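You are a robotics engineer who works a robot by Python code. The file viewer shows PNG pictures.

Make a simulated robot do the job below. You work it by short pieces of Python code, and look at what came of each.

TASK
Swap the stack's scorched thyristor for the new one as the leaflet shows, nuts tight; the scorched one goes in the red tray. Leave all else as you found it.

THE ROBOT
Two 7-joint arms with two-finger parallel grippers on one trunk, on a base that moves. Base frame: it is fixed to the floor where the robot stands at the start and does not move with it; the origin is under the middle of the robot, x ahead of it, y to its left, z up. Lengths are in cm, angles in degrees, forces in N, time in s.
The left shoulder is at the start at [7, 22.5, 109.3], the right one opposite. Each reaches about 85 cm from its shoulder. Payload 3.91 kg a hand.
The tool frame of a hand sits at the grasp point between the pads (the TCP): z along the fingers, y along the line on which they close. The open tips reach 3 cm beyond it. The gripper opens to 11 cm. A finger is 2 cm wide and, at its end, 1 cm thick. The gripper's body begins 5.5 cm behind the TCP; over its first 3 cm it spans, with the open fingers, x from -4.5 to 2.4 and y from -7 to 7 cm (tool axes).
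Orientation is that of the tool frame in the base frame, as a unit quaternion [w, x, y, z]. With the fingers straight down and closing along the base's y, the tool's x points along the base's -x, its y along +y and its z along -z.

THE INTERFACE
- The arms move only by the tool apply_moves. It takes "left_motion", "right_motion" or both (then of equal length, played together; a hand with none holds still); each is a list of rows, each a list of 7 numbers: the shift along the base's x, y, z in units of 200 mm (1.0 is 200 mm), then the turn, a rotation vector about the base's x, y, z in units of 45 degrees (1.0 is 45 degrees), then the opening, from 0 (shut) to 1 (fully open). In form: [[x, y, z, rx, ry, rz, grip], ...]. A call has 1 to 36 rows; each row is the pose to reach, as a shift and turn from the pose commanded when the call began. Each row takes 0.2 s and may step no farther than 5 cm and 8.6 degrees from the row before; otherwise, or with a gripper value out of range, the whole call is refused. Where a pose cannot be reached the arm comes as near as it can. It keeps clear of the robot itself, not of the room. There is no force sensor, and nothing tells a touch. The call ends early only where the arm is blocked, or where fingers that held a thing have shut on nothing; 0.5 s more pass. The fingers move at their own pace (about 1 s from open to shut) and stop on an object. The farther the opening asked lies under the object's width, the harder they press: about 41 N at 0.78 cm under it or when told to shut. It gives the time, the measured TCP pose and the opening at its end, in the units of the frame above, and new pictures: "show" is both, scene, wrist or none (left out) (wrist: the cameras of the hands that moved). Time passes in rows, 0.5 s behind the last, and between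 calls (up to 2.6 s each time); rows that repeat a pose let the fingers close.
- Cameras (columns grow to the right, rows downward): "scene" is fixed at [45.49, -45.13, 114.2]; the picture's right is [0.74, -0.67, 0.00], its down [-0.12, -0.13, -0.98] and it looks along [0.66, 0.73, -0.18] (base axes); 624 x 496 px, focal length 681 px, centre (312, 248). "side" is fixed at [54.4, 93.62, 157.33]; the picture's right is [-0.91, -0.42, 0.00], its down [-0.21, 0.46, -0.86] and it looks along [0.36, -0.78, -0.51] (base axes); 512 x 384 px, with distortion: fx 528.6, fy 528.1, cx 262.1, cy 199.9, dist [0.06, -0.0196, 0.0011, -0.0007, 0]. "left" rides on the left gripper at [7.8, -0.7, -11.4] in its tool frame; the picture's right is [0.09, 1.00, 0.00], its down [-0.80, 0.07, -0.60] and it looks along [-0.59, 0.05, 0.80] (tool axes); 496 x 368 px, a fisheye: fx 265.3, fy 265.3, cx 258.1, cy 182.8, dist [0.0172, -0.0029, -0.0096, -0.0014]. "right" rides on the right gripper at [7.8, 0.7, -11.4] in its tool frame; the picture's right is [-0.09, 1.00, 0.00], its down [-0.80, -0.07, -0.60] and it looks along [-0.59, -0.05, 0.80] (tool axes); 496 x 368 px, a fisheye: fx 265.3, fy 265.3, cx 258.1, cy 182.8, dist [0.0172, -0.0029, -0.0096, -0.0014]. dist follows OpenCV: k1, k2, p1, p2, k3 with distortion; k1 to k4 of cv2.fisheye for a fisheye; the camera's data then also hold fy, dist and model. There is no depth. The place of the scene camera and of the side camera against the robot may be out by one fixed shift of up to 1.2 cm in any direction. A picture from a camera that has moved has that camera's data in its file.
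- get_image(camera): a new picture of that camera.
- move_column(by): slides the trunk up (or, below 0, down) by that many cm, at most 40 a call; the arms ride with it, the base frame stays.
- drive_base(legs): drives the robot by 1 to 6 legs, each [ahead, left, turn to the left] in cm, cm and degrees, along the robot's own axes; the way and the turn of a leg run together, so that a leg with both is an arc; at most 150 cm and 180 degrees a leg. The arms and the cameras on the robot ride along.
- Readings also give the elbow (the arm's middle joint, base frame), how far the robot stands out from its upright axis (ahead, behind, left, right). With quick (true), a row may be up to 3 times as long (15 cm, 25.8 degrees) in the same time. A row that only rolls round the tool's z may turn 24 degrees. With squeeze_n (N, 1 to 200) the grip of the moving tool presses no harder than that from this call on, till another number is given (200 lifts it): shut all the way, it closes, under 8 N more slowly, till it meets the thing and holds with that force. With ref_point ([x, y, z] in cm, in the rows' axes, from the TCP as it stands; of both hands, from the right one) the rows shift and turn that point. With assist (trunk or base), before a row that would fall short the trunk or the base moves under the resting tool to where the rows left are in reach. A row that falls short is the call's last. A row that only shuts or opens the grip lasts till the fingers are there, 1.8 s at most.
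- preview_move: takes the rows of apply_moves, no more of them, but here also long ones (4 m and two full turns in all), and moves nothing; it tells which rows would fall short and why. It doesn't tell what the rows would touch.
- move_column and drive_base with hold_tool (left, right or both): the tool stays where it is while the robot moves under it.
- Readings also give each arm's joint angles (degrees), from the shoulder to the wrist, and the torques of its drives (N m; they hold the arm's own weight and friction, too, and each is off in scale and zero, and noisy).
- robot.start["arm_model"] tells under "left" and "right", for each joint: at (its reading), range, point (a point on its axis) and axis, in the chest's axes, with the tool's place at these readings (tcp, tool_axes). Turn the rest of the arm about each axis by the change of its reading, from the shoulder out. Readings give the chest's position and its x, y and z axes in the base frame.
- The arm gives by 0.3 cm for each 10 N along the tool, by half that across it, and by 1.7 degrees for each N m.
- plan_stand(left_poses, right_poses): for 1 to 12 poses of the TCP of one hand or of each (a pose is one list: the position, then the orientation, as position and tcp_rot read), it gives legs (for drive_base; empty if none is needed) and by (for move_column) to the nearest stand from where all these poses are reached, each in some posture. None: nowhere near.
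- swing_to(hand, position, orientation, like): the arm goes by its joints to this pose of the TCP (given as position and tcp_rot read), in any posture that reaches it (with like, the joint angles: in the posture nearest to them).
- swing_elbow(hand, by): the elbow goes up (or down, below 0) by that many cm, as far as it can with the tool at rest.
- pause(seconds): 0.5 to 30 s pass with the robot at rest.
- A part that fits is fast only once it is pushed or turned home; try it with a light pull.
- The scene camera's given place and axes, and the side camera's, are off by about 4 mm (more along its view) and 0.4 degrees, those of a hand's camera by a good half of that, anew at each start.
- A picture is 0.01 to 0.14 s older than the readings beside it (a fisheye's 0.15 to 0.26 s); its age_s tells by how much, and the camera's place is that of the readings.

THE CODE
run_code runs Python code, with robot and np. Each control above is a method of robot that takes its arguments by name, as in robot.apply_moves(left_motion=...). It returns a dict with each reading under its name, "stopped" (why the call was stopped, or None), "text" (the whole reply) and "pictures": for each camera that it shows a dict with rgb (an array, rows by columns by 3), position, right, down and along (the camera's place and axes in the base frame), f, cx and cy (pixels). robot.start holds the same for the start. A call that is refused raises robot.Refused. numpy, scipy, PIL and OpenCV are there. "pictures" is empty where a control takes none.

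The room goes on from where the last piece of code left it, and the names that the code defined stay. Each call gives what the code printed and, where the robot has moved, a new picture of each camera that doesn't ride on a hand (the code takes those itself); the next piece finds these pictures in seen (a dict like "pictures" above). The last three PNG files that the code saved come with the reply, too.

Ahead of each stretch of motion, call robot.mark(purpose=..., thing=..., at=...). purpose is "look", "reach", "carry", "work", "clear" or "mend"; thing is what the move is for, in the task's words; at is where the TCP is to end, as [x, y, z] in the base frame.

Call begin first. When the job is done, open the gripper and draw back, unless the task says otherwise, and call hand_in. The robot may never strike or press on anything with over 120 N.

Request:
begin()

```text
The code runs in /workdir/runs/start0.
time: 0.0
left_position: [45.54, 19.61, 105.86]
left_tcp_rot: [-0.002, 0.001, 1.0, 0.0]
left_grip_width: 11.01
left_joint angles: [149.1, 33.2, -126.6, 101.5, -83.8, 45.7, 144.8]
left_joint torques: [13.09, -2.68, 5.89, -4.91, 0.13, 0.11, -0.08]
left_elbow: [21.28, 37.75, 131.11]
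right_position: [41.87, -14.84, 106.95]
right_tcp_rot: [-0.002, 0.0, 1.0, 0.001]
right_grip_width: 10.99
right_joint angles: [149.8, 31.7, -118.7, 107.5, -83.7, 48.3, 155.4]
right_joint torques: [11.76, -2.35, 4.19, -5.37, 0.03, -0.03, -0.1]
right_elbow: [21.07, -36.65, 131.55]
trunk travel left (down, up): [-58.8, 35.2]
robot x, y, heading: [-0.2, 0.01, 0.0]
stands out: [50.7, 26.5, 45.5, 44.2]
chest position: [0.36, 0.02, 109.27]
chest axes: [[1.0, 0.0, -0.0036], [0.0, 1.0, -0.0002], [0.0036, 0.0002, 1.0]]
at 0 s; pictures: scene, side
```

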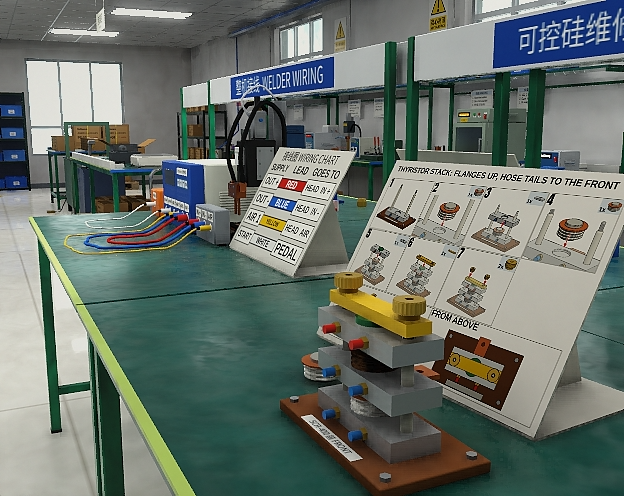

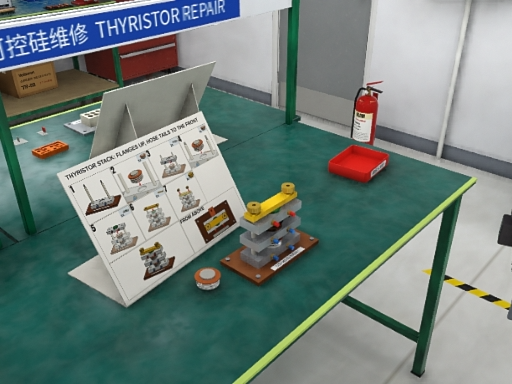

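```python
from PIL import Image
import cv2
print(robot.start.keys())
print(robot.start['arm_model'])
P={}
for c in ['scene','side','left','right']:
    r=robot.get_image(camera=c)
    p=r['pictures'][c]; P[c]=p
    print(c,{k:(v if k!='rgb' else v.shape) for k,v in p.items()})
def crop(p,box,s,name):
    im=Image.fromarray(p['rgb'] if isinstance(p,dict) else p).crop(box)
    im=im.resize((int(im.width*s),int(im.height*s)),Image.LANCZOS); im.save(name)
crop(P['scene'],(340,150,624,440),4,'a.png')
crop(P['scene'],(270,250,500,496),4,'b.png')
Image.fromarray(np.hstack([P['left']['rgb'],P['right']['rgb']])).save('c.png')
```

```text
dict_keys(['stopped', 'text', 'time', 'left_position', 'left_tcp_rot', 'left_grip_width', 'left_joint angles', 'left_joint torques', 'left_elbow', 'right_position', 'right_tcp_rot', 'right_grip_width', 'right_joint angles', 'right_joint torques', 'right_elbow', 'trunk travel left (down, up)', 'robot x, y, heading', 'stands out', 'chest position', 'chest axes', 'pictures', 'arm_model'])
{'left': {'at': [149.07, 33.19, -126.58, 101.51, -83.78, 45.72, 144.81], 'range': [[-66.0, 170.0], [-23.0, 147.0], [-147.0, 147.0], [2.0, 144.0], [-84.0, 84.0], [-115.0, 115.0], [-172.0, 172.0]], 'point': [[6.6, 15.48, 0.05], [6.6, 22.48, 0.05], [10.45, 27.41, 6.52], [20.9, 37.56, 21.78], [40.18, 16.49, 21.17], [44.61, 19.58, 15.96], [44.64, 19.58, 10.46]], 'axis': [[0.0, -1.0, -0.0002], [-0.8596, -0.0001, 0.5109], [-0.4275, -0.5474, -0.7194], [0.5236, 0.4988, -0.6907], [-0.566, -0.4022, -0.7196], [-0.5763, 0.8172, -0.0035], [-0.0063, -0.0001, 1.0]], 'slides': [False, False, False, False, False, False, False], 'tcp': [44.72, 19.58, -3.04], 'tool_axes': [[-1.0, 0.0, -0.0063], [0.0, 1.0, 0.0001], [0.0063, 0.0001, -1.0]]}, 'right': {'at': [149.83, 31.67, -118.7, 107.49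, -83.75, 48.35, 155.4], 'range': [[-66.0, 170.0], [-23.0, 147.0], [-147.0, 147.0], [2.0, 144.0], [-84.0, 84.0], [-115.0, 115.0], [-172.0, 172.0]], 'point': [[6.6, -15.52, 0.04], [6.6, -22.52, 0.04], [10.43, -27.24, 6.68], [20.65, -36.78, 22.48], [35.77, -12.54, 21.99], [40.9, -14.88, 17.04], [40.93, -14.88, 11.54]], 'axis': [[0.0, -1.0, -0.0002], [0.8663, 0.0001, -0.4995], [0.4251, -0.5251, 0.7373], [-0.634, 0.4087, 0.6566], [0.5996, -0.2765, 0.751], [0.4165, 0.9091, 0.0022], [0.0062, -0.0005, -1.0]], 'slides': [False, False, False, False, False, False, False], 'tcp': [41.01, -14.88, -1.96], 'tool_axes': [[-1.0, 0.0003, -0.0062], [0.0003, 1.0, -0.0005], [0.0062, -0.0005, -1.0]]}}
scene {'position': array([ 45.49, -45.13, 114.2 ]), 'right': array([ 0.7442, -0.668 ,  0.    ]), 'down': array([-0.1179, -0.1314, -0.9843]), 'along': array([ 0.6575,  0.7325, -0.1766]), 'f': 681.4, 'cx': 312.0, 'cy': 248.0, 'age_s': 0.023, 'rgb': (496, 624, 3)}
side {'position': array([ 54.4 ,  93.62, 157.33]), 'right': array([-0.9084, -0.4181,  0.    ]), 'down': array([-0.2126,  0.4619, -0.8611]), 'along': array([ 0.36  , -0.7822, -0.5085]), 'f': 528.6, 'cx': 262.1, 'cy': 199.9, 'fy': 528.1, 'dist': array([ 0.06  , -0.0196,  0.0011, -0.0007,  0.    ]), 'model': 'radial', 'age_s': 0.033, 'rgb': (384, 512, 3)}
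left {'position': array([ 37.84,  18.95, 117.32]), 'right': array([-8.92e-02,  9.96e-01, -3.00e-04]), 'down': array([0.8016, 0.072 , 0.5935]), 'along': array([ 0.5912,  0.0527, -0.8048]), 'f': 265.3, 'cx': 258.1, 'cy': 182.8, 'fy': 265.3, 'dist': array([ 0.0172, -0.0029, -0.0096, -0.0014]), 'model': 'fisheye', 'age_s': 0.237, 'rgb': (368, 496, 3)}
right {'position': array([ 34.02, -14.08, 118.42]), 'right': array([ 8.840e-02,  9.961e-01, -7.000e-04]), 'down': array([ 0.8018, -0.0706,  0.5934]), 'along': array([ 0.591, -0.053, -0.805]), 'f': 265.3, 'cx': 258.1, 'cy': 182.8, 'fy': 265.3, 'dist': array([ 0.0172, -0.0029, -0.0096, -0.0014]), 'model': 'fisheye', 'age_s': 0.188, 'rgb': (368, 496, 3)}
at 0 s; pictures: a.png, b.png, c.png
```

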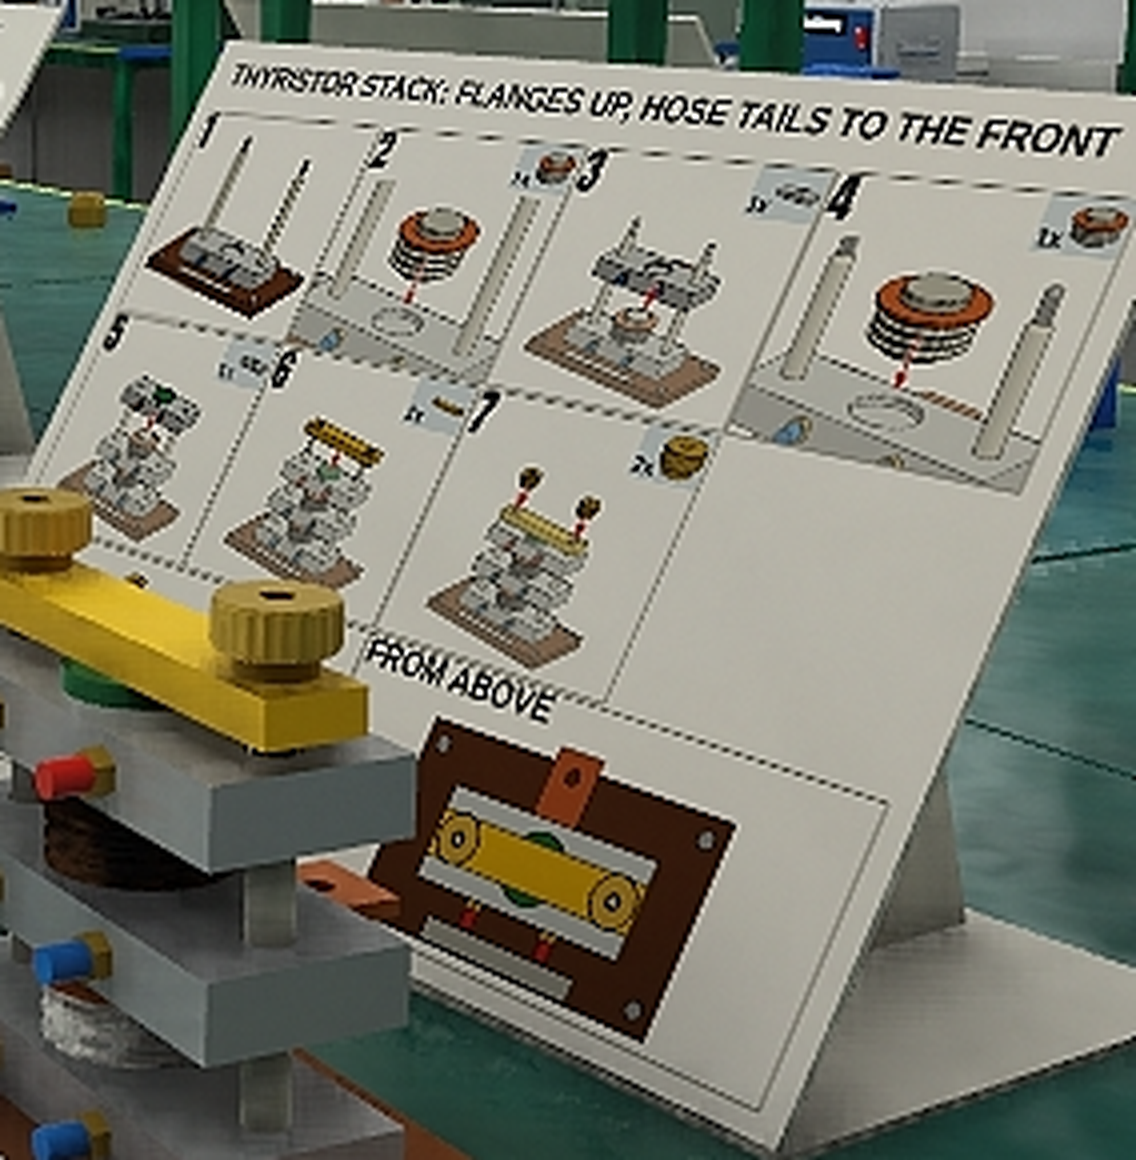

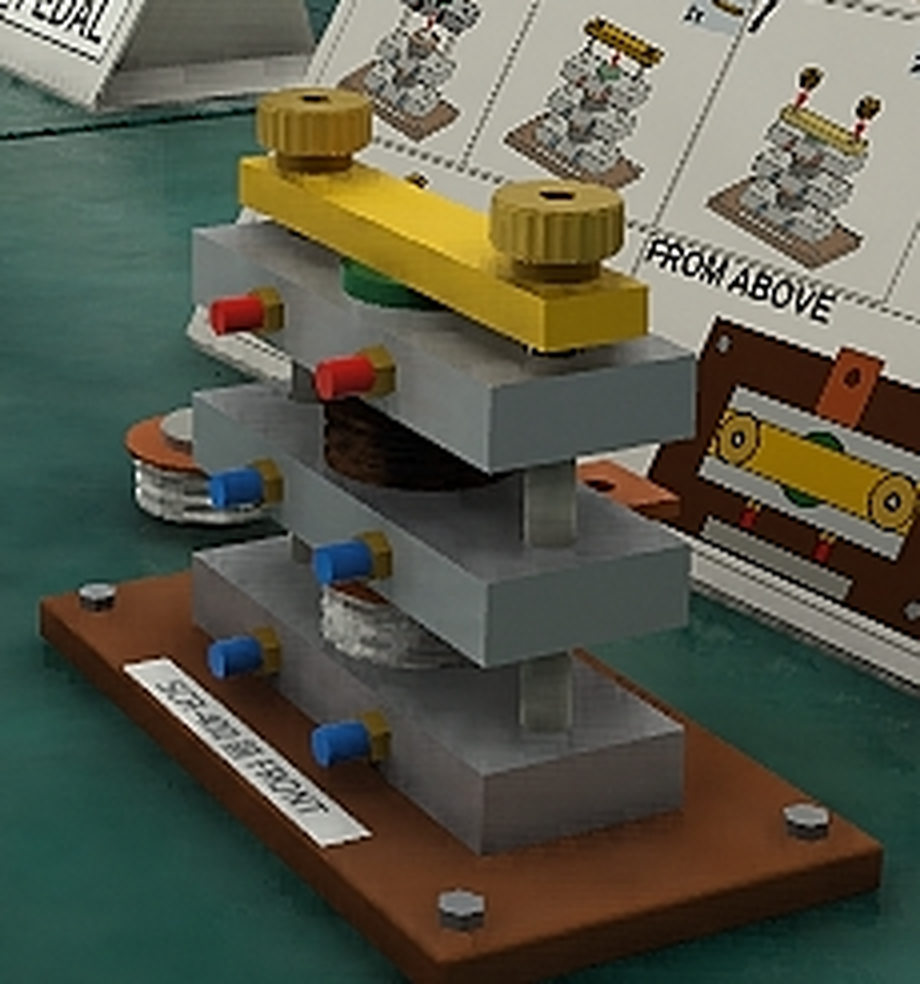

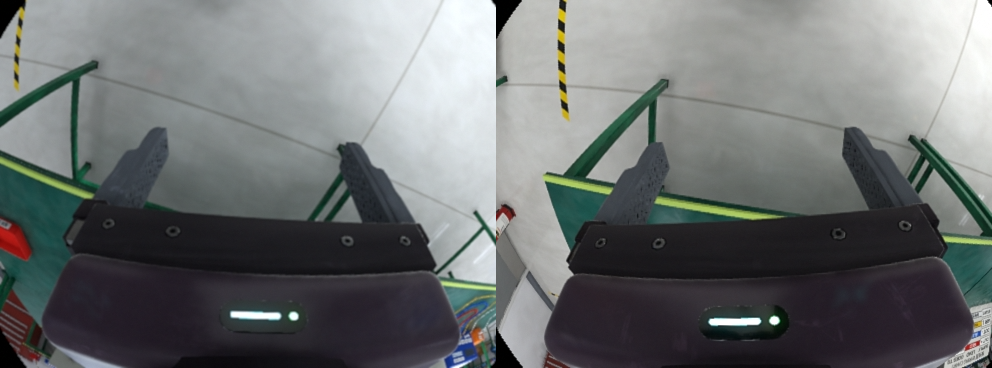

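```python
from PIL import ImageDraw
def crop(p,box,s,name,grid=0,pts=None):
    im=Image.fromarray(p['rgb'] if isinstance(p,dict) else p).crop(box)
    im=im.resize((int(im.width*s),int(im.height*s)),Image.BICUBIC)
    d=ImageDraw.Draw(im)
    if grid:
        for x in range((box[0]//grid+1)*grid,box[2],grid):
            X=(x-box[0]+.5)*s; d.line([X,0,X,8],fill='cyan'); d.text((X+2,8),str(x),fill='cyan')
        for y in range((box[1]//grid+1)*grid,box[3],grid):
            Y=(y-box[1]+.5)*s; d.line([0,Y,8,Y],fill='cyan'); d.text((10,Y-4),str(y),fill='cyan')
    if pts is not None:
        for u,v in pts:
            X=(u-box[0]+.5)*s;Y=(v-box[1]+.5)*s
            d.ellipse([X-1,Y-1,X+1,Y+1],fill='magenta')
    im.save(name); return im
crop(P['side'],(185,170,330,300),8,'a.png',10)
crop(P['side'],(50,100,250,310),5,'b.png',10)
crop(P['side'],(310,130,490,230),6,'c.png',10)
```

```text
at 0 s; pictures: a.png, b.png, c.png
```

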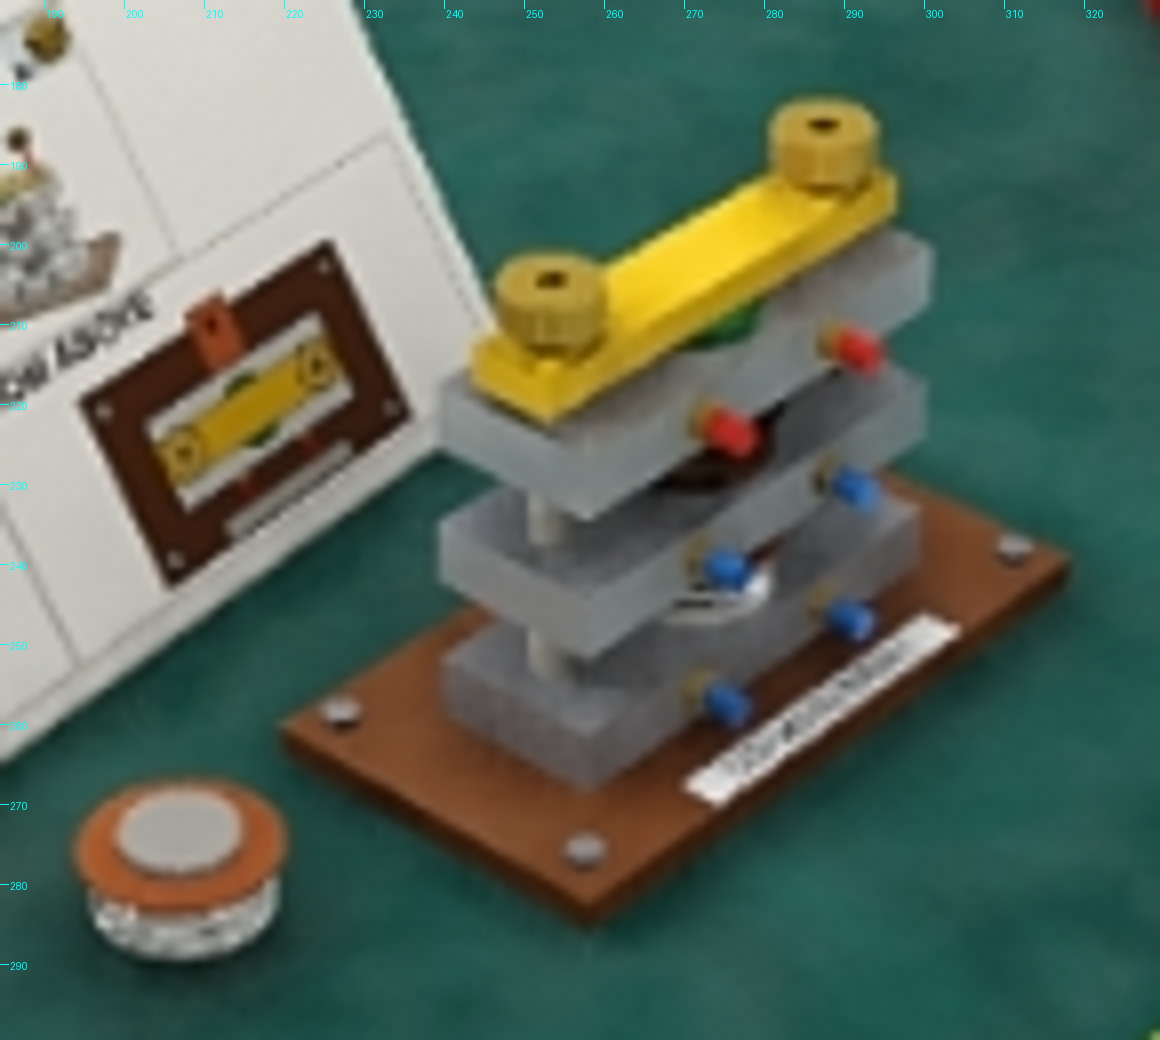

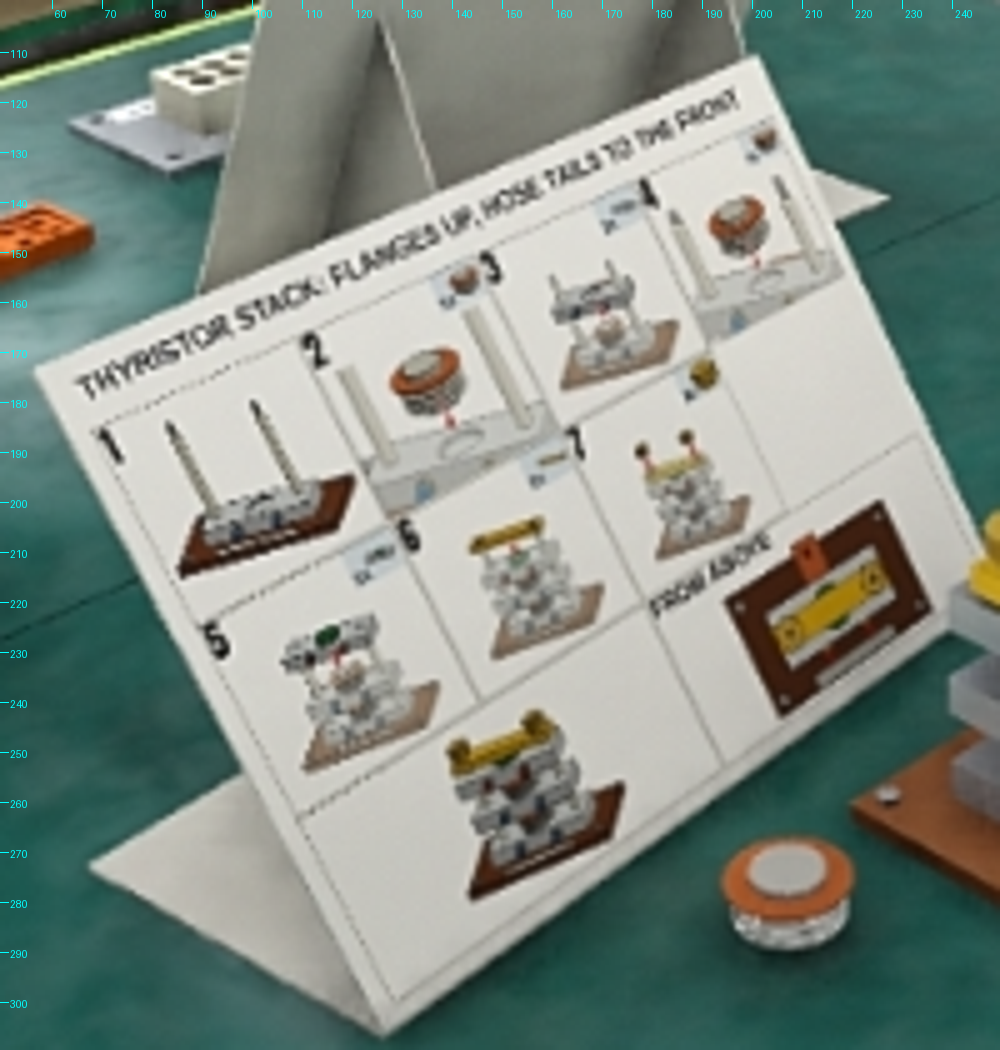

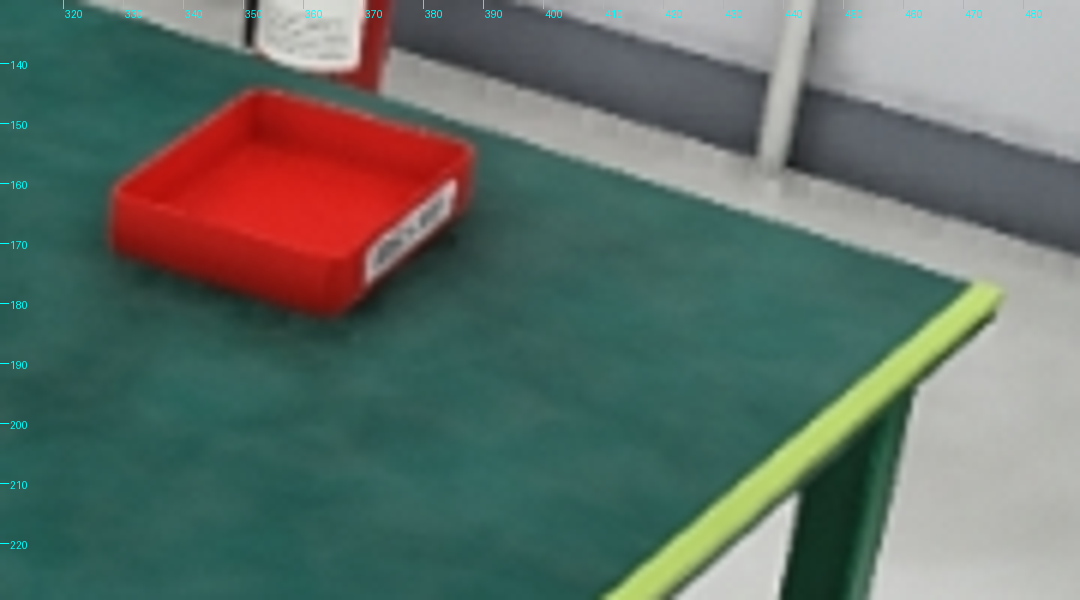

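```python
from scipy.optimize import least_squares
from scipy.spatial.transform import Rotation as Rot
def camR(p): 
    M=np.array([p['right'],p['down'],p['along']],float); U,_,V=np.linalg.svd(M); return U@V
def Kmat(p): return np.array([[p['f'],0,p['cx']],[0,p.get('fy',p['f']),p['cy']],[0,0,1.]])
def proj(p,X):
    X=np.atleast_2d(np.array(X,float)); c=(X-p['position'])@camR(p).T
    m=p.get('model')
    if m=='fisheye':
        r=np.hypot(c[:,0],c[:,1]); th=np.arctan2(r,c[:,2]); k=p['dist']
        td=th*(1+k[0]*th**2+k[1]*th**4+k[2]*th**6+k[3]*th**8)
        x=c[:,0]/np.maximum(r,1e-9)*td; y=c[:,1]/np.maximum(r,1e-9)*td
    else:
        x=c[:,0]/c[:,2]; y=c[:,1]/c[:,2]
        if m=='radial':
            k1,k2,p1,p2,k3=p['dist']; r2=x*x+y*y; s=1+k1*r2+k2*r2**2+k3*r2**3
            x,y=x*s+2*p1*x*y+p2*(r2+2*x*x), y*s+p1*(r2+2*y*y)+2*p2*x*y
    return np.stack([p['f']*x+p['cx'],p.get('fy',p['f'])*y+p['cy']],1)
def ray(p,uv):
    a=np.array([[uv]],float); m=p.get('model')
    if m=='fisheye': n=cv2.fisheye.undistortPoints(a,Kmat(p),np.array(p['dist'],float))[0,0]
    elif m=='radial': n=cv2.undistortPoints(a,Kmat(p),np.array(p['dist'],float))[0,0]
    else: n=np.array([(uv[0]-p['cx'])/p['f'],(uv[1]-p['cy'])/p['f']])
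    d=np.array([n[0],n[1],1])@camR(p); return d/np.linalg.norm(d)
def onz(p,uv,z):
    d=ray(p,uv); return p['position']+d*(z-p['position'][2])/d[2]
def tri(*obs):
    A=np.zeros((3,3));b=np.zeros(3)
    for p,uv in obs:
        d=ray(p,uv);M=np.eye(3)-np.outer(d,d);A+=M;b+=M@p['position']
    X=np.linalg.solve(A,b)
    return X,[np.round(proj(p,X)[0]-uv,1) for p,uv in obs]
np.set_printoptions(precision=2,suppress=True,linewidth=160)
S=lambda x,y:(270+x/4-.5,250+y/4-.5)
D=lambda x,y:(185+x/8-.5,170+y/8-.5)
pairs={'nutL':(S(315,98),D(551,279)),'nutR':(S(557,194),D(823,125)),
'boltFL':(S(97,592),D(585,846)),'boltFR':(S(461,903),D(1015,545)),
'plateFL':(S(42,600),D(589,905)),'plateFR':(S(441,962),D(1072,556)),
'topFLt':(S(193,229),D(586,459)),'topFRt':(S(492,387),D(934,252)),
'topFRb':(S(491,472),D(930,305)),'midFLt':(S(193,393),D(586,600)),'midFRt':(S(487,583),D(927,385)),
'botFLt':(S(193,552),D(586,735)),'botFRt':(S(484,773),D(920,511)),'botFRb':(S(483,855),D(918,562)),
'barFLt':(S(241,160),D(549,390)),'barFRt':(S(548,298),D(897,180))}
for k,(a,b) in pairs.items(): print(k,*tri((P['scene'],a),(P['side'],b)))
crop(P['scene'],(295,260,455,400),7,'a.png',10)
```

```text
nutL [96.75  5.94 98.53] [array([ 1. , -1.3]), array([0.3, 0.8])]
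nutR [93.48 -5.25 98.47] [array([ 0.6, -0.9]), array([0.1, 0.4])]
boltFL [93.33 10.95 83.86] [array([ 2. , -2.1]), array([0.8, 1.3])]
boltFR [87.79 -7.85 83.8 ] [array([ 1.4, -1.5]), array([0.4, 0.6])]
plateFL [92.52 12.51 83.31] [array([ 1.6, -1.6]), array([0.7, 1. ])]
plateFR [86.23 -8.69 83.33] [array([ 1.4, -1.5]), array([0.4, 0.6])]
topFLt [94.55  8.39 94.78] [array([ 1.2, -1.5]), array([0.4, 0.9])]
topFRt [90.28 -6.12 94.64] [array([ 0.2, -0.2]), array([0. , 0.1])]
topFRb [90.32 -6.19 92.71] [array([ 0.7, -0.9]), array([0.2, 0.4])]
midFLt [94.56  8.35 90.11] [array([ 1.4, -1.7]), array([0.5, 1. ])]
midFRt [90.3  -6.13 90.01] [array([ 0.5, -0.6]), array([0.1, 0.3])]
botFLt [94.57  8.31 85.48] [array([ 1.6, -1.8]), array([0.6, 1.1])]
botFRt [90.33 -6.18 85.41] [array([ 0.9, -1.1]), array([0.3, 0.5])]
botFRb [90.32 -6.26 83.44] [array([ 1.3, -1.5]), array([0.4, 0.6])]
barFLt [95.88  7.99 96.5 ] [array([ 0.5, -0.7]), array([0.2, 0.4])]
barFRt [91.67 -6.52 96.53] [array([ 0.1, -0.1]), array([0. , 0.1])]
at 0 s; pictures: a.png
```

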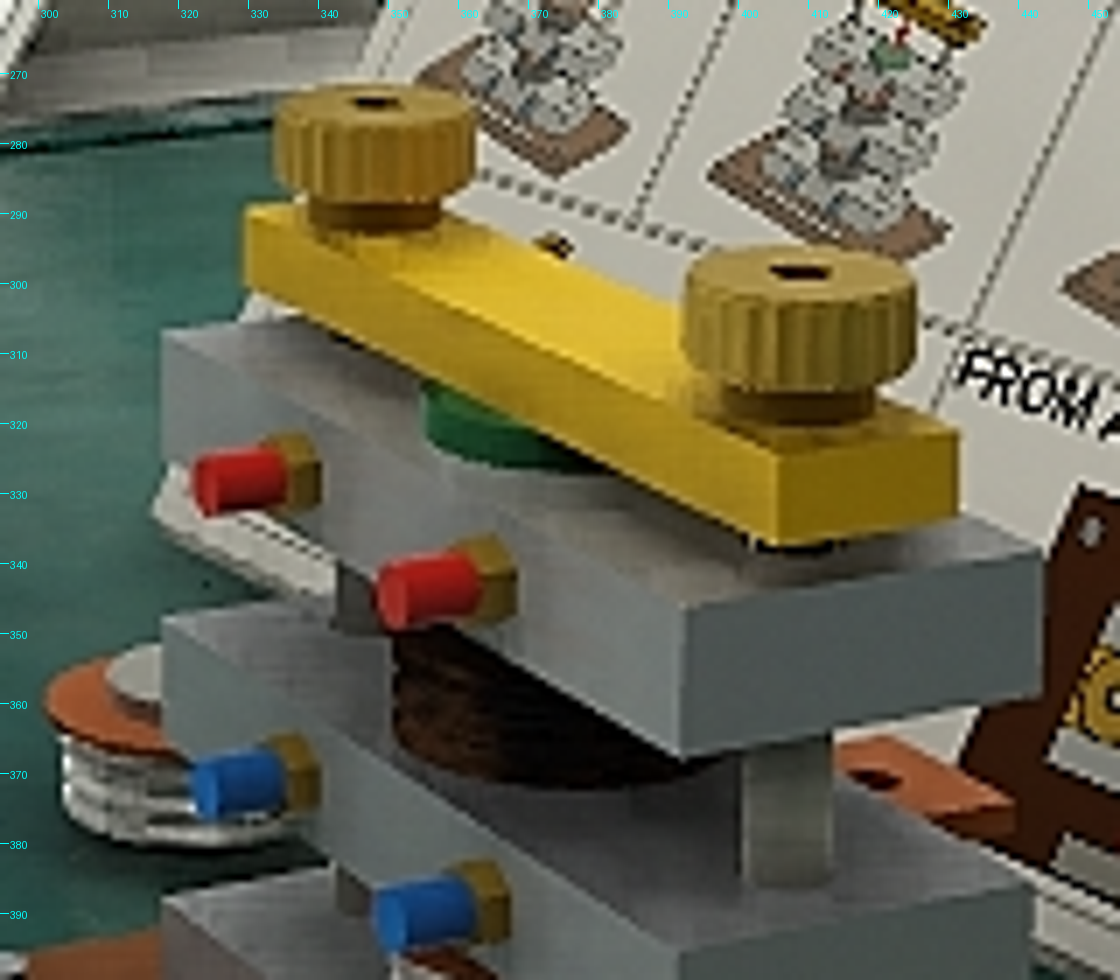

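```python
S7=lambda x,y:(295+x/7-.5,260+y/7-.5)
# model: params
names=['x','y','yaw','zp','hs','L','W','t','pitch','bL','bW','zb1','zb0','zn','pL','pW','pt']
x0=[95.1,.35,-16.3,83.4,5.8,7.55,2.8,2.0,4.63,7.55,1.4,96.5,95.3,98.5,11,7,1.2]
def pts(m):
    zt=m['zp']+m['t']; zm=zt+m['pitch']; zz=zm+m['pitch']; L,W=m['L'],m['W']
    return dict(nutL=(0,m['hs'],m['zn']),nutR=(0,-m['hs'],m['zn']),
     topFLt=(-W,L,zz),topFRt=(-W,-L,zz),topFRb=(-W,-L,zz-m['t']),topBRt=(W,-L,zz),topBRb=(W,-L,zz-m['t']),topFLb=(-W,L,zz-m['t']),topBLt=(W,L,zz),topBLb=(W,L,zz-m['t']),
     midFLt=(-W,L,zm),midFRt=(-W,-L,zm),midFRb=(-W,-L,zm-m['t']),midBRt=(W,-L,zm),midBRb=(W,-L,zm-m['t']),midBLt=(W,L,zm),midFLb=(-W,L,zm-m['t']),
     botFLt=(-W,L,zt),botFRt=(-W,-L,zt),botFRb=(-W,-L,m['zp']),botBRt=(W,-L,zt),botBRb=(W,-L,m['zp']),botBLt=(W,L,zt),botFLb=(-W,L,m['zp']),
     barFLt=(-m['bW'],m['bL'],m['zb1']),barFLb=(-m['bW'],m['bL'],m['zb0']),barFRt=(-m['bW'],-m['bL'],m['zb1']),barFRb=(-m['bW'],-m['bL'],m['zb0']),barBRt=(m['bW'],-m['bL'],m['zb1']),barBRb=(m['bW'],-m['bL'],m['zb0']),barBLt=(m['bW'],m['bL'],m['zb1']),barBLb=(m['bW'],m['bL'],m['zb0']),
     plFL=(-m['pW'],m['pL'],m['zp']),plFR=(-m['pW'],-m['pL'],m['zp']),plBR=(m['pW'],-m['pL'],m['zp']),plBL=(m['pW'],m['pL'],m['zp']),plBRb=(m['pW'],-m['pL'],m['zp']-m['pt']),plFLb=(-m['pW'],m['pL'],m['zp']-m['pt']))
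def Rz(a): return Rot.from_euler('z',a,degrees=True).as_matrix()
def W_(m,q): return np.array(q,float)@Rz(m['yaw']).T+np.array([m['x'],m['y'],0])
oS={'nutL':S7(377,102),'nutR':S7(800,272),'topFLt':S7(161,332),'topFLb':S7(161,457),'topFRt':S7(685,606),'topFRb':S7(683,757),'topBRt':S7(1043,551),'topBRb':S7(1040,695),
'midFLt':S7(161,620),'midFRt':S7(680,950),'midBRt':S7(1034,883),'midFRb':S(486,667),'midBRb':S(688,622),'botFLt':S7(162,901),'botFRt':S(484,773),'botFRb':S(483,855),'botBRt':S(685,728),'botBRb':S(682,808),
'barFLt':S7(244,210),'barFLb':S7(244,286),'barFRt':S7(780,453),'barFRb':S7(779,545),'barBRt':S7(959,429),'barBRb':S7(957,516),'plFL':S(40,600),'plFR':S(441,962),'plBR':S(882,845),'plBRb':S(881,886),'plFLb':S(41,634)}
oD={'nutL':D(551,279),'nutR':D(823,125),'topFLt':D(586,459),'topFLb':D(586,519),'topFRt':D(934,252),'topFRb':D(931,305),'topBLt':D(438,386),'midFLt':D(586,600),'midFLb':D(586,659),'midFRt':D(927,385),'midBLt':D(439,525),
'botFLt':D(586,735),'botFLb':D(586,792),'botFRt':D(920,511),'botBLt':D(442,657),'barFLt':D(549,390),'barFLb':D(549,424),'barFRt':D(897,180),'barFRb':D(896,213),'barBLt':D(471,350),'barBLb':D(472,385),'plFL':D(589,905),'plFR':D(1072,556),'plBL':D(279,728),'plFLb':D(589,931)}
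def pert(p,d):
    q=dict(p); R=Rot.from_rotvec(np.radians(d[3:6])).as_matrix()
    q['position']=p['position']+d[:3]
    for k in['right','down','along']: q[k]=R@p[k]
    return q
def res(x):
    m=dict(zip(names,x)); Q=pts(m); n=len(names); r=[]
    for p,o,d in((P['scene'],oS,x[n:n+6]),(P['side'],oD,x[n+6:n+12])):
        pp=pert(p,d)
        for k,uv in o.items(): r+=list((proj(pp,W_(m,Q[k]))[0]-uv)/.4)
        r+=list(d[:3]/.3)+list(d[3:]/.25)
    return np.array(r)
sol=least_squares(res,x0+[0]*12); M=dict(zip(names,sol.x)); print({k:round(v,2) for k,v in M.items()},sol.x[-12:],np.std(sol.fun))
dS,dD=sol.x[-12:-6],sol.x[-6:]
cS,cD=pert(P['scene'],dS),pert(P['side'],dD)
zt=M['zp']-M['pt']
print('edge',[onz(cD,uv,zt) for uv in[(476,178),(412,232),(243,383)]],[onz(cS,uv,zt) for uv in[(76,305),(183,495)]])
C6=lambda x,y:(310+x/6-.5,130+y/6-.5)
print('tray bottom',[onz(cD,C6(*uv),zt) for uv in[(110,248),(338,320),(470,205)]])
for h in(3,3.5,4,4.5):print('tray top',h,[onz(cD,C6(*uv),zt+h) for uv in[(110,190),(342,257),(477,147),(255,88)]])
B5=lambda x,y:(50+x/5-.5,100+y/5-.5)
print('leaf bottom',onz(cD,B5(385,1037),zt),onz(cS,(534,438),zt))
print('leaf top L',tri((cD,B5(35,370)),(cS,(396,160))))
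for h in(2.6,2.8,3.0,3.2):print('new',h,onz(cD,D(180,829),zt+h))
print('tbl far',onz(cD,(300,123),zt),onz(cD,(291,122),zt),onz(cD,(32,232),zt))
```

```text
{'x': np.float64(95.07), 'y': np.float64(-0.3), 'yaw': np.float64(-16.66), 'zp': np.float64(83.78), 'hs': np.float64(5.83), 'L': np.float64(7.55), 'W': np.float64(2.79), 't': np.float64(2.01), 'pitch': np.float64(4.63), 'bL': np.float64(7.54), 'bW': np.float64(1.39), 'zb1': np.float64(96.86), 'zb0': np.float64(95.66), 'zn': np.float64(98.76), 'pL': np.float64(11.02), 'pW': np.float64(5.96), 'pt': np.float64(1.07)} [ 0.2   0.03 -0.15  0.31 -0.15 -0.39 -0.2  -0.03  0.15 -0.23  0.13  0.05] 0.6297340586413549
edge [array([ 54.85, -61.19,  82.71]), array([ 66.31, -23.76,  82.71]), array([83.83, 36.66, 82.71])] [array([94.94, 72.95, 82.71]), array([74.25,  3.08, 82.71])]
tray bottom [array([ 96.39, -46.93,  82.71]), array([ 83.74, -44.31,  82.71]), array([ 80.84, -59.67,  82.71])]
tray top 3 [array([ 96.78, -47.46,  85.71]), array([ 84.1 , -45.19,  85.71]), array([ 81.03, -60.44,  85.71]), array([ 93.68, -62.77,  85.71])]
tray top 3.5 [array([ 96.49, -46.47,  86.21]), array([ 83.89, -44.23,  86.21]), array([ 80.84, -59.37,  86.21]), array([ 93.41, -61.68,  86.21])]
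tray top 4 [array([ 96.19, -45.49,  86.71]), array([ 83.68, -43.26,  86.71]), array([ 80.65, -58.3 ,  86.71]), array([ 93.13, -60.59,  86.71])]
tray top 4.5 [array([ 95.89, -44.51,  87.21]), array([ 83.47, -42.29,  87.21]), array([ 80.47, -57.22,  87.21]), array([ 92.86, -59.5 ,  87.21])]
leaf bottom [114.37  29.31  82.71] [106.93 -11.73  82.71]
leaf top L (array([128.95,  26.61, 109.28]), [array([-0. , -0.2]), array([-0.1,  0.2])])
new 2.6 [103.13  15.52  85.31]
new 2.8 [103.    15.73  85.51]
new 3.0 [102.86  15.95  85.71]
new 3.2 [102.72  16.17  85.91]
tbl far [118.24 -79.49  82.71] [121.63 -78.97  82.71] [152.77  16.57  82.71]
at 0 s; pictures: none, as the robot has not moved
```

```python
AM=robot.start['arm_model']
def fk(h,q,full=False):
    a=AM[h]; R=np.eye(3); t=np.zeros(3); pts_=[]
    for i in range(7):
        p=np.array(a['point'][i]); ax=np.array(a['axis'][i]); ax=ax/np.linalg.norm(ax)
        pts_.append(R@p+t)
        Ri=Rot.from_rotvec(ax*np.radians(q[i]-a['at'][i])).as_matrix()
        t=t+R@(p-Ri@p); R=R@Ri
    T=R@np.array(a['tcp'])+t; RR=R@np.array(a['tool_axes']).T
    return (T,RR,pts_) if full else (T,RR)
R0=np.diag([-1.,1,-1])
def ik(h,p,R,q0,ez=None):
    lo,hi=np.array(AM[h]['range']).T; lo=lo.copy();hi=hi.copy(); lo[6]=-720;hi[6]=720
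    def f(q):
        T,RR,ps=fk(h,q,True)
        r=list(T-p)+list(Rot.from_matrix(RR@R.T).as_rotvec()*30)+list((q-q0)*1e-3)
        if ez is not None: r.append((ps[3][2]-ez)*.1)
        return r
    s=least_squares(f,np.clip(q0,lo+.1,hi-.1),bounds=(lo,hi)); return s.x,np.linalg.norm(s.fun[:6]),fk(h,s.x,True)[2][3]
for dz in(0,12,22):
  print('trunk',dz)
  for h,pp in(('right',(50,-1,100.5)),('right',(50,5,95)),('right',(40,-15,86)),('right',(56,-45,88)),('left',(50,11,100.5)),('left',(53,23,87)),('left',(40,25,86))):
    q=np.array(AM[h]['at'])
    for ez in (15,5,-5):
        q,e,el=ik(h,np.array(pp)-[.4,0,109.3+dz],R0,q,ez)
        print(h,pp,q.round(0),round(e,2),el.round(0))
for h in('left','right'):
    p=P[h]
print('legs',onz(P['right'],(668-496,83),0),onz(P['right'],(911-496,138),0),onz(P['left'],(96,64),0),onz(P['left'],(342,148),0))
crop(P['right'],(70,100,440,260),3,'a.png',20)
```

```text
trunk 0
right (50, -1, 100.5) [ 126.    7. -110.   78.  -84.   38.  157.] 0.02 [ 31. -24.  17.]
right (50, -1, 100.5) [ 126.    7. -109.   78.  -84.   38.  157.] 0.11 [ 31. -24.  17.]
right (50, -1, 100.5) [ 126.    7. -109.   78.  -84.   37.  157.] 0.21 [ 31. -24.  17.]
right (50, 5, 95) [ 121.   -3. -113.   73.  -76.   37.  165.] 0.0 [ 32. -19.  15.]
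right (50, 5, 95) [ 116.   -2. -105.   71.  -84.   30.  161.] 0.08 [ 34. -20.  13.]
right (50, 5, 95) [ 116.   -2. -105.   71.  -84.   29.  161.] 0.17 [ 34. -20.  13.]
right (40, -15, 86) [ 129.   35. -129.  122.  -62.   19.  171.] 0.0 [ 27. -38.  15.]
right (40, -15, 86) [ 105.   43. -101.  120.  -84.    9.  166.] 0.01 [ 29. -42.   6.]
right (40, -15, 86) [ 105.   43. -101.  120.  -84.    9.  166.] 0.13 [ 29. -42.   6.]
right (56, -45, 88) [ 123.   43. -147.   66.  -69.   35.  108.] 0.02 [ 27. -42.  11.]
right (56, -45, 88) [ 111.   48. -122.   60.  -84.   20.   98.] 0.02 [ 27. -44.   7.]
right (56, -45, 88) [ 111.   48. -121.   60.  -84.   20.   98.] 0.12 [ 27. -44.   7.]
left (50, 11, 100.5) [ 129.   22. -114.   89.  -84.   36.  151.] 0.02 [29. 32. 17.]
left (50, 11, 100.5) [ 129.   22. -113.   89.  -84.   36.  151.] 0.13 [29. 32. 17.]
left (50, 11, 100.5) [ 129.   23. -113.   89.  -84.   35.  151.] 0.23 [29. 32. 17.]
left (53, 23, 87) [ 127.   30. -141.   94.  -59.   30.  147.] 0.0 [29. 37. 15.]
left (53, 23, 87) [ 107.   40. -108.   88.  -84.   13.  136.] 0.02 [30. 40.  6.]
left (53, 23, 87) [ 106.   41. -107.   88.  -84.   13.  136.] 0.13 [30. 41.  6.]
left (40, 25, 86) [ 140.   48. -145.  124.  -62.   18.  155.] 0.0 [21. 44. 15.]
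left (40, 25, 86) [ 112.   60. -110.  121.  -84.    9.  150.] 0.01 [22. 48.  6.]
left (40, 25, 86) [ 112.   61. -110.  121.  -84.    9.  149.] 0.13 [22. 48.  6.]
trunk 12
right (50, -1, 100.5) [ 122.    5. -124.   88.  -61.   33.  171.] 0.0 [ 33. -24.  15.]
right (50, -1, 100.5) [ 105.   11. -101.   82.  -84.   16.  160.] 0.03 [ 35. -26.   8.]
right (50, -1, 100.5) [ 105.   11. -101.   82.  -84.   16.  160.] 0.14 [ 35. -26.   8.]
right (50, 5, 95) [ 124.  -12. -139.   82.  -36.   39.  189.] 0.0 [ 32. -15.  15.]
right (50, 5, 95) [ 100.   -1. -106.   72.  -78.   15.  163.] 0.0 [ 36. -20.   5.]
right (50, 5, 95) [ 95.  -0. -98.  69. -84.   8. 160.] 0.09 [ 36. -20.   3.]
right (40, -15, 86) [ 120.   21. -147.  117.  -39.    8.  175.] 0.02 [ 32. -32.  13.]
right (40, -15, 86) [ 104.   36. -125.  115.  -61.   -0.  165.] 0.0 [ 31. -39.   5.]
right (40, -15, 86) [ 78.  43. -93. 111. -83. -12. 158.] 0.0 [ 29. -41.  -5.]
right (56, -45, 88) [ 108.   43. -147.   64.  -54.   30.  115.] 0.07 [ 29. -42.   6.]
right (56, -45, 88) [ 107.   44. -143.   63.  -57.   28.  112.] 0.0 [ 29. -42.   5.]
right (56, -45, 88) [ 79.  50. -84.  51. -84.  -4.  91.] 0.02 [ 27. -44.  -4.]
left (50, 11, 100.5) [ 124.   21. -126.   97.  -64.   28.  162.] 0.0 [31. 32. 15.]
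left (50, 11, 100.5) [ 107.   27. -103.   92.  -84.   15.  154.] 0.03 [33. 35.  8.]
left (50, 11, 100.5) [ 107.   27. -103.   92.  -84.   15.  154.] 0.15 [33. 35.  8.]
left (53, 23, 87) [ 114.   26. -147.   90.  -44.   22.  152.] 0.04 [32. 35. 10.]
left (53, 23, 87) [ 104.   35. -128.   86.  -61.   13.  141.] 0.0 [32. 38.  5.]
left (53, 23, 87) [ 78.  40. -87.  80. -84.  -8. 129.] 0.0 [30. 40. -5.]
left (40, 25, 86) [ 119.   45. -147.  117.  -50.    3.  153.] 0.04 [27. 43.  9.]
left (40, 25, 86) [ 109.   53. -132.  116.  -61.   -1.  149.] 0.0 [25. 46.  5.]
left (40, 25, 86) [ 72.  60. -86. 113. -83. -13. 142.] 0.0 [22. 48. -5.]
trunk 22
right (50, -1, 100.5) [ 122.   -8. -147.   89.  -28.   33.  189.] 0.01 [ 32. -17.  14.]
right (50, -1, 100.5) [ 101.    8. -115.   81.  -69.   14.  164.] 0.0 [ 36. -25.   5.]
right (50, -1, 100.5) [ 87.  11. -95.  77. -84.  -1. 156.] 0.05 [ 36. -26.  -1.]
right (50, 5, 95) [ 111.  -17. -147.   76.  -30.   33.  191.] 0.07 [ 34. -13.   9.]
right (50, 5, 95) [ 102.   -9. -131.   72.  -51.   24.  175.] 0.0 [ 36. -16.   5.]
right (50, 5, 95) [ 81.  -2. -96.  61. -81.  -5. 153.] 0.0 [ 36. -20.  -5.]
right (40, -15, 86) [ 102.   19. -147.  105.  -36.   -1.  170.] 0.09 [ 35. -31.   4.]
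right (40, -15, 86) [ 102.   19. -147.  105.  -36.   -1.  170.] 0.01 [ 35. -31.   4.]
right (40, -15, 86) [  80.   36. -116.  102.  -61.  -14.  154.] 0.0 [ 31. -39.  -5.]
right (56, -45, 88) [  93.   38. -147.   55.  -41.   30.  120.] 0.17 [ 31. -40.  -0.]
right (56, -45, 88) [  93.   38. -147.   54.  -41.   31.  120.] 0.06 [ 31. -40.  -0.]
right (56, -45, 88) [  79.   42. -113.   45.  -63.   15.   98.] 0.0 [ 30. -41.  -5.]
left (50, 11, 100.5) [ 122.    9. -147.   97.  -36.   26.  174.] 0.0 [33. 26. 15.]
left (50, 11, 100.5) [ 102.   25. -115.   91.  -70.   10.  156.] 0.0 [34. 33.  5.]
left (50, 11, 100.5) [ 87.  28. -95.  88. -84.  -2. 150.] 0.05 [34. 35. -1.]
left (53, 23, 87) [  99.   23. -147.   79.  -38.   17.  150.] 0.1 [35. 33.  3.]
left (53, 23, 87) [  99.   23. -147.   79.  -38.   17.  150.] 0.02 [35. 33.  3.]
left (53, 23, 87) [  80.   34. -110.   73.  -63.   -0.  130.] 0.0 [32. 38. -5.]
left (40, 25, 86) [ 101.   39. -147.  106.  -40.   -3.  150.] 0.08 [30. 41.  3.]
left (40, 25, 86) [ 101.   39. -147.  106.  -40.   -3.  150.] 0.01 [30. 41.  3.]
left (40, 25, 86) [  77.   54. -111.  103.  -61.  -14.  137.] 0.0 [25. 46. -5.]
legs [ 60.28 -56.52   0.  ] [97.91 67.35  0.  ] [ 60.11 -57.58   0.  ] [97.79 67.97  0.  ]
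at 0 s; pictures: a.png
```

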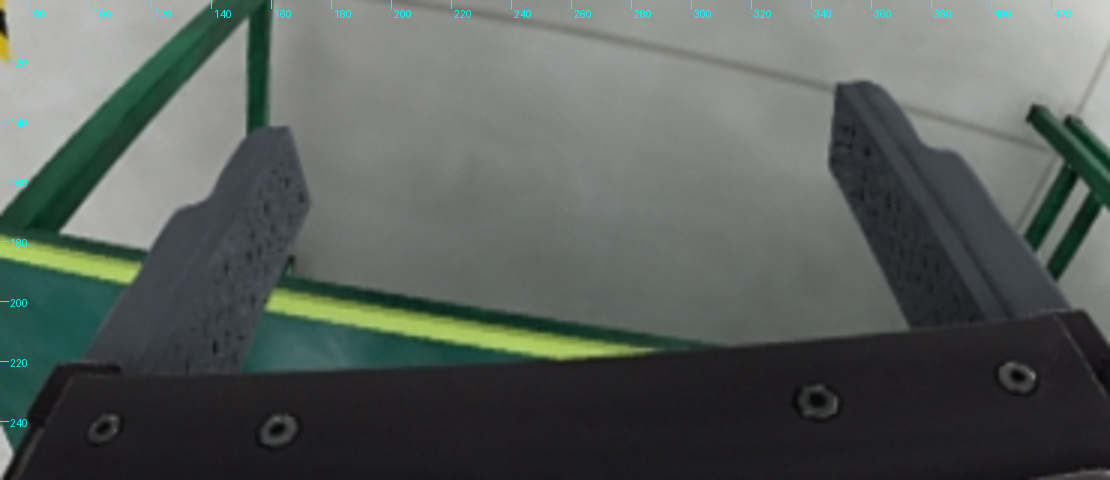

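```python
YAW=M['yaw']; C=np.array([M['x'],M['y'],0]); U=Rz(YAW)[:,0]; V=Rz(YAW)[:,1]
goal=C-48*U-4*V; d=goal[:2]-np.array([-0.2,0.01]); th=np.radians(YAW)
A=np.array([[np.sin(th)/th,-(1-np.cos(th))/th],[(1-np.cos(th))/th,np.sin(th)/th]])
leg=np.linalg.solve(A,d); print(goal,leg)
robot.mark(purpose='reach',thing='thyristor stack',at=list(goal+Rz(YAW)@np.array([42.07,-14.85,106.95])))
r=robot.drive_base(legs=[[float(leg[0]),float(leg[1]),float(YAW)]])
print(r['text']); last=r
def snap(*cs):
    global last
    o={}
    for c in cs:
        r=robot.get_image(camera=c); o[c]=r['pictures'][c]
    return o
P1=snap('left','right','scene','side')
print(P1['scene']['position'],P1['side']['position'])
Image.fromarray(np.hstack([P1['left']['rgb'],P1['right']['rgb']])).resize((1984,736),Image.BICUBIC).save('c.png')
```

```text
[47.94  9.63  0.  ] [46.4  16.55]
time: 3.5
left_position: [96.96, 15.11, 106.02]
left_tcp_rot: [0.0, 0.146, 0.989, 0.0]
left_grip_width: 11.01
left_joint angles: [149.1, 33.2, -126.5, 101.5, -83.8, 45.8, 144.8]
left_joint torques: [12.56, -3.02, 5.46, -5.07, 0.23, 0.05, -0.13]
left_elbow: [79.26, 39.31, 130.98]
right_position: [83.38, -16.82, 107.04]
right_tcp_rot: [-0.001, 0.146, 0.989, 0.0]
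right_grip_width: 10.99
right_joint angles: [149.9, 31.7, -118.7, 107.5, -83.8, 48.4, 155.3]
right_joint torques: [10.91, -2.88, 3.81, -5.61, 0.15, -0.14, -0.13]
right_elbow: [57.14, -31.69, 131.75]
trunk travel left (down, up): [-58.8, 35.2]
robot x, y, heading: [47.66, 9.59, -16.7]
stands out: [50.6, 26.5, 45.4, 44.2]
chest position: [48.2, 9.53, 109.27]
chest axes: [[0.9572, -0.2895, -0.0028], [0.2895, 0.9572, 0.0001], [0.0027, -0.0009, 1.0]]
[ 45.49 -45.13 114.2 ] [ 54.4   93.62 157.33]
at 4 s; pictures: scene, side, c.png
```

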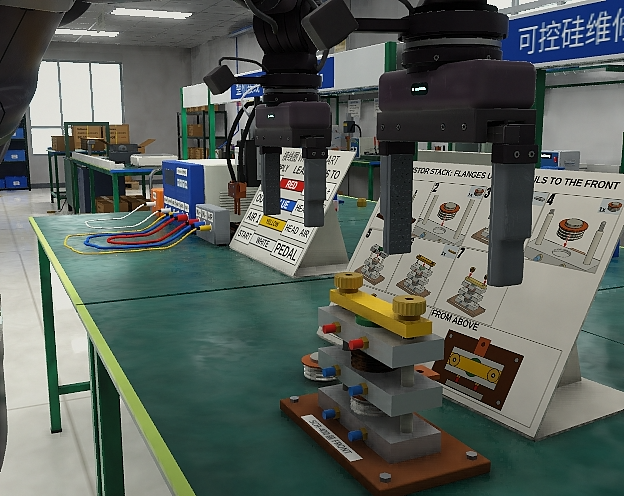

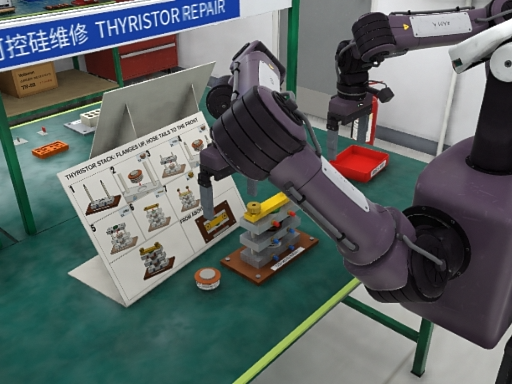

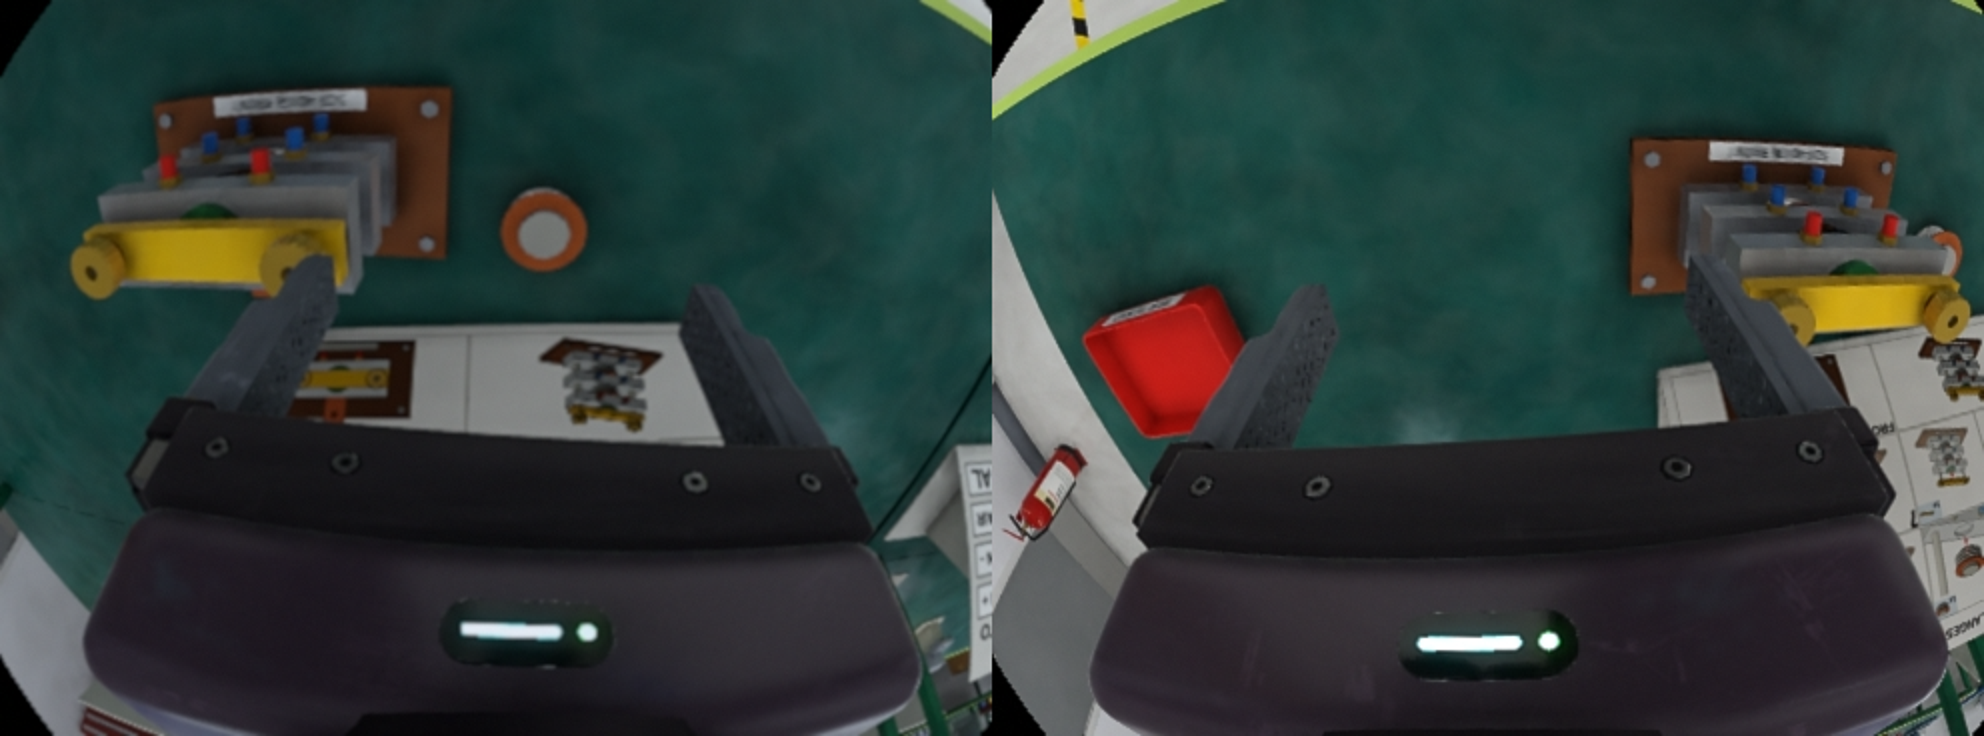

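```python
R1=last
crop(P1['left'],(25,30,305,170),6,'a.png',10)
crop(P1['right'],(305,55,496,185),7,'b.png',10)
crop(P1['scene'],(250,120,550,300),5,'c.png',10)
print({k:v for k,v in P1['left'].items() if k!='rgb'}); print(R1['left_position'],R1['left_tcp_rot'])
```

```text
{'position': array([ 89.36,  16.88, 117.35]), 'right': array([ 0.2 ,  0.98, -0.  ]), 'down': array([ 0.79, -0.16,  0.59]), 'along': array([ 0.58, -0.12, -0.8 ]), 'f': 265.3, 'cx': 258.1, 'cy': 182.8, 'fy': 265.3, 'dist': array([ 0.02, -0.  , -0.01, -0.  ]), 'model': 'fisheye', 'age_s': 0.232}
[96.96, 15.11, 106.02] [0.0, 0.146, 0.989, 0.0]
at 4 s; pictures: a.png, b.png, c.png
```

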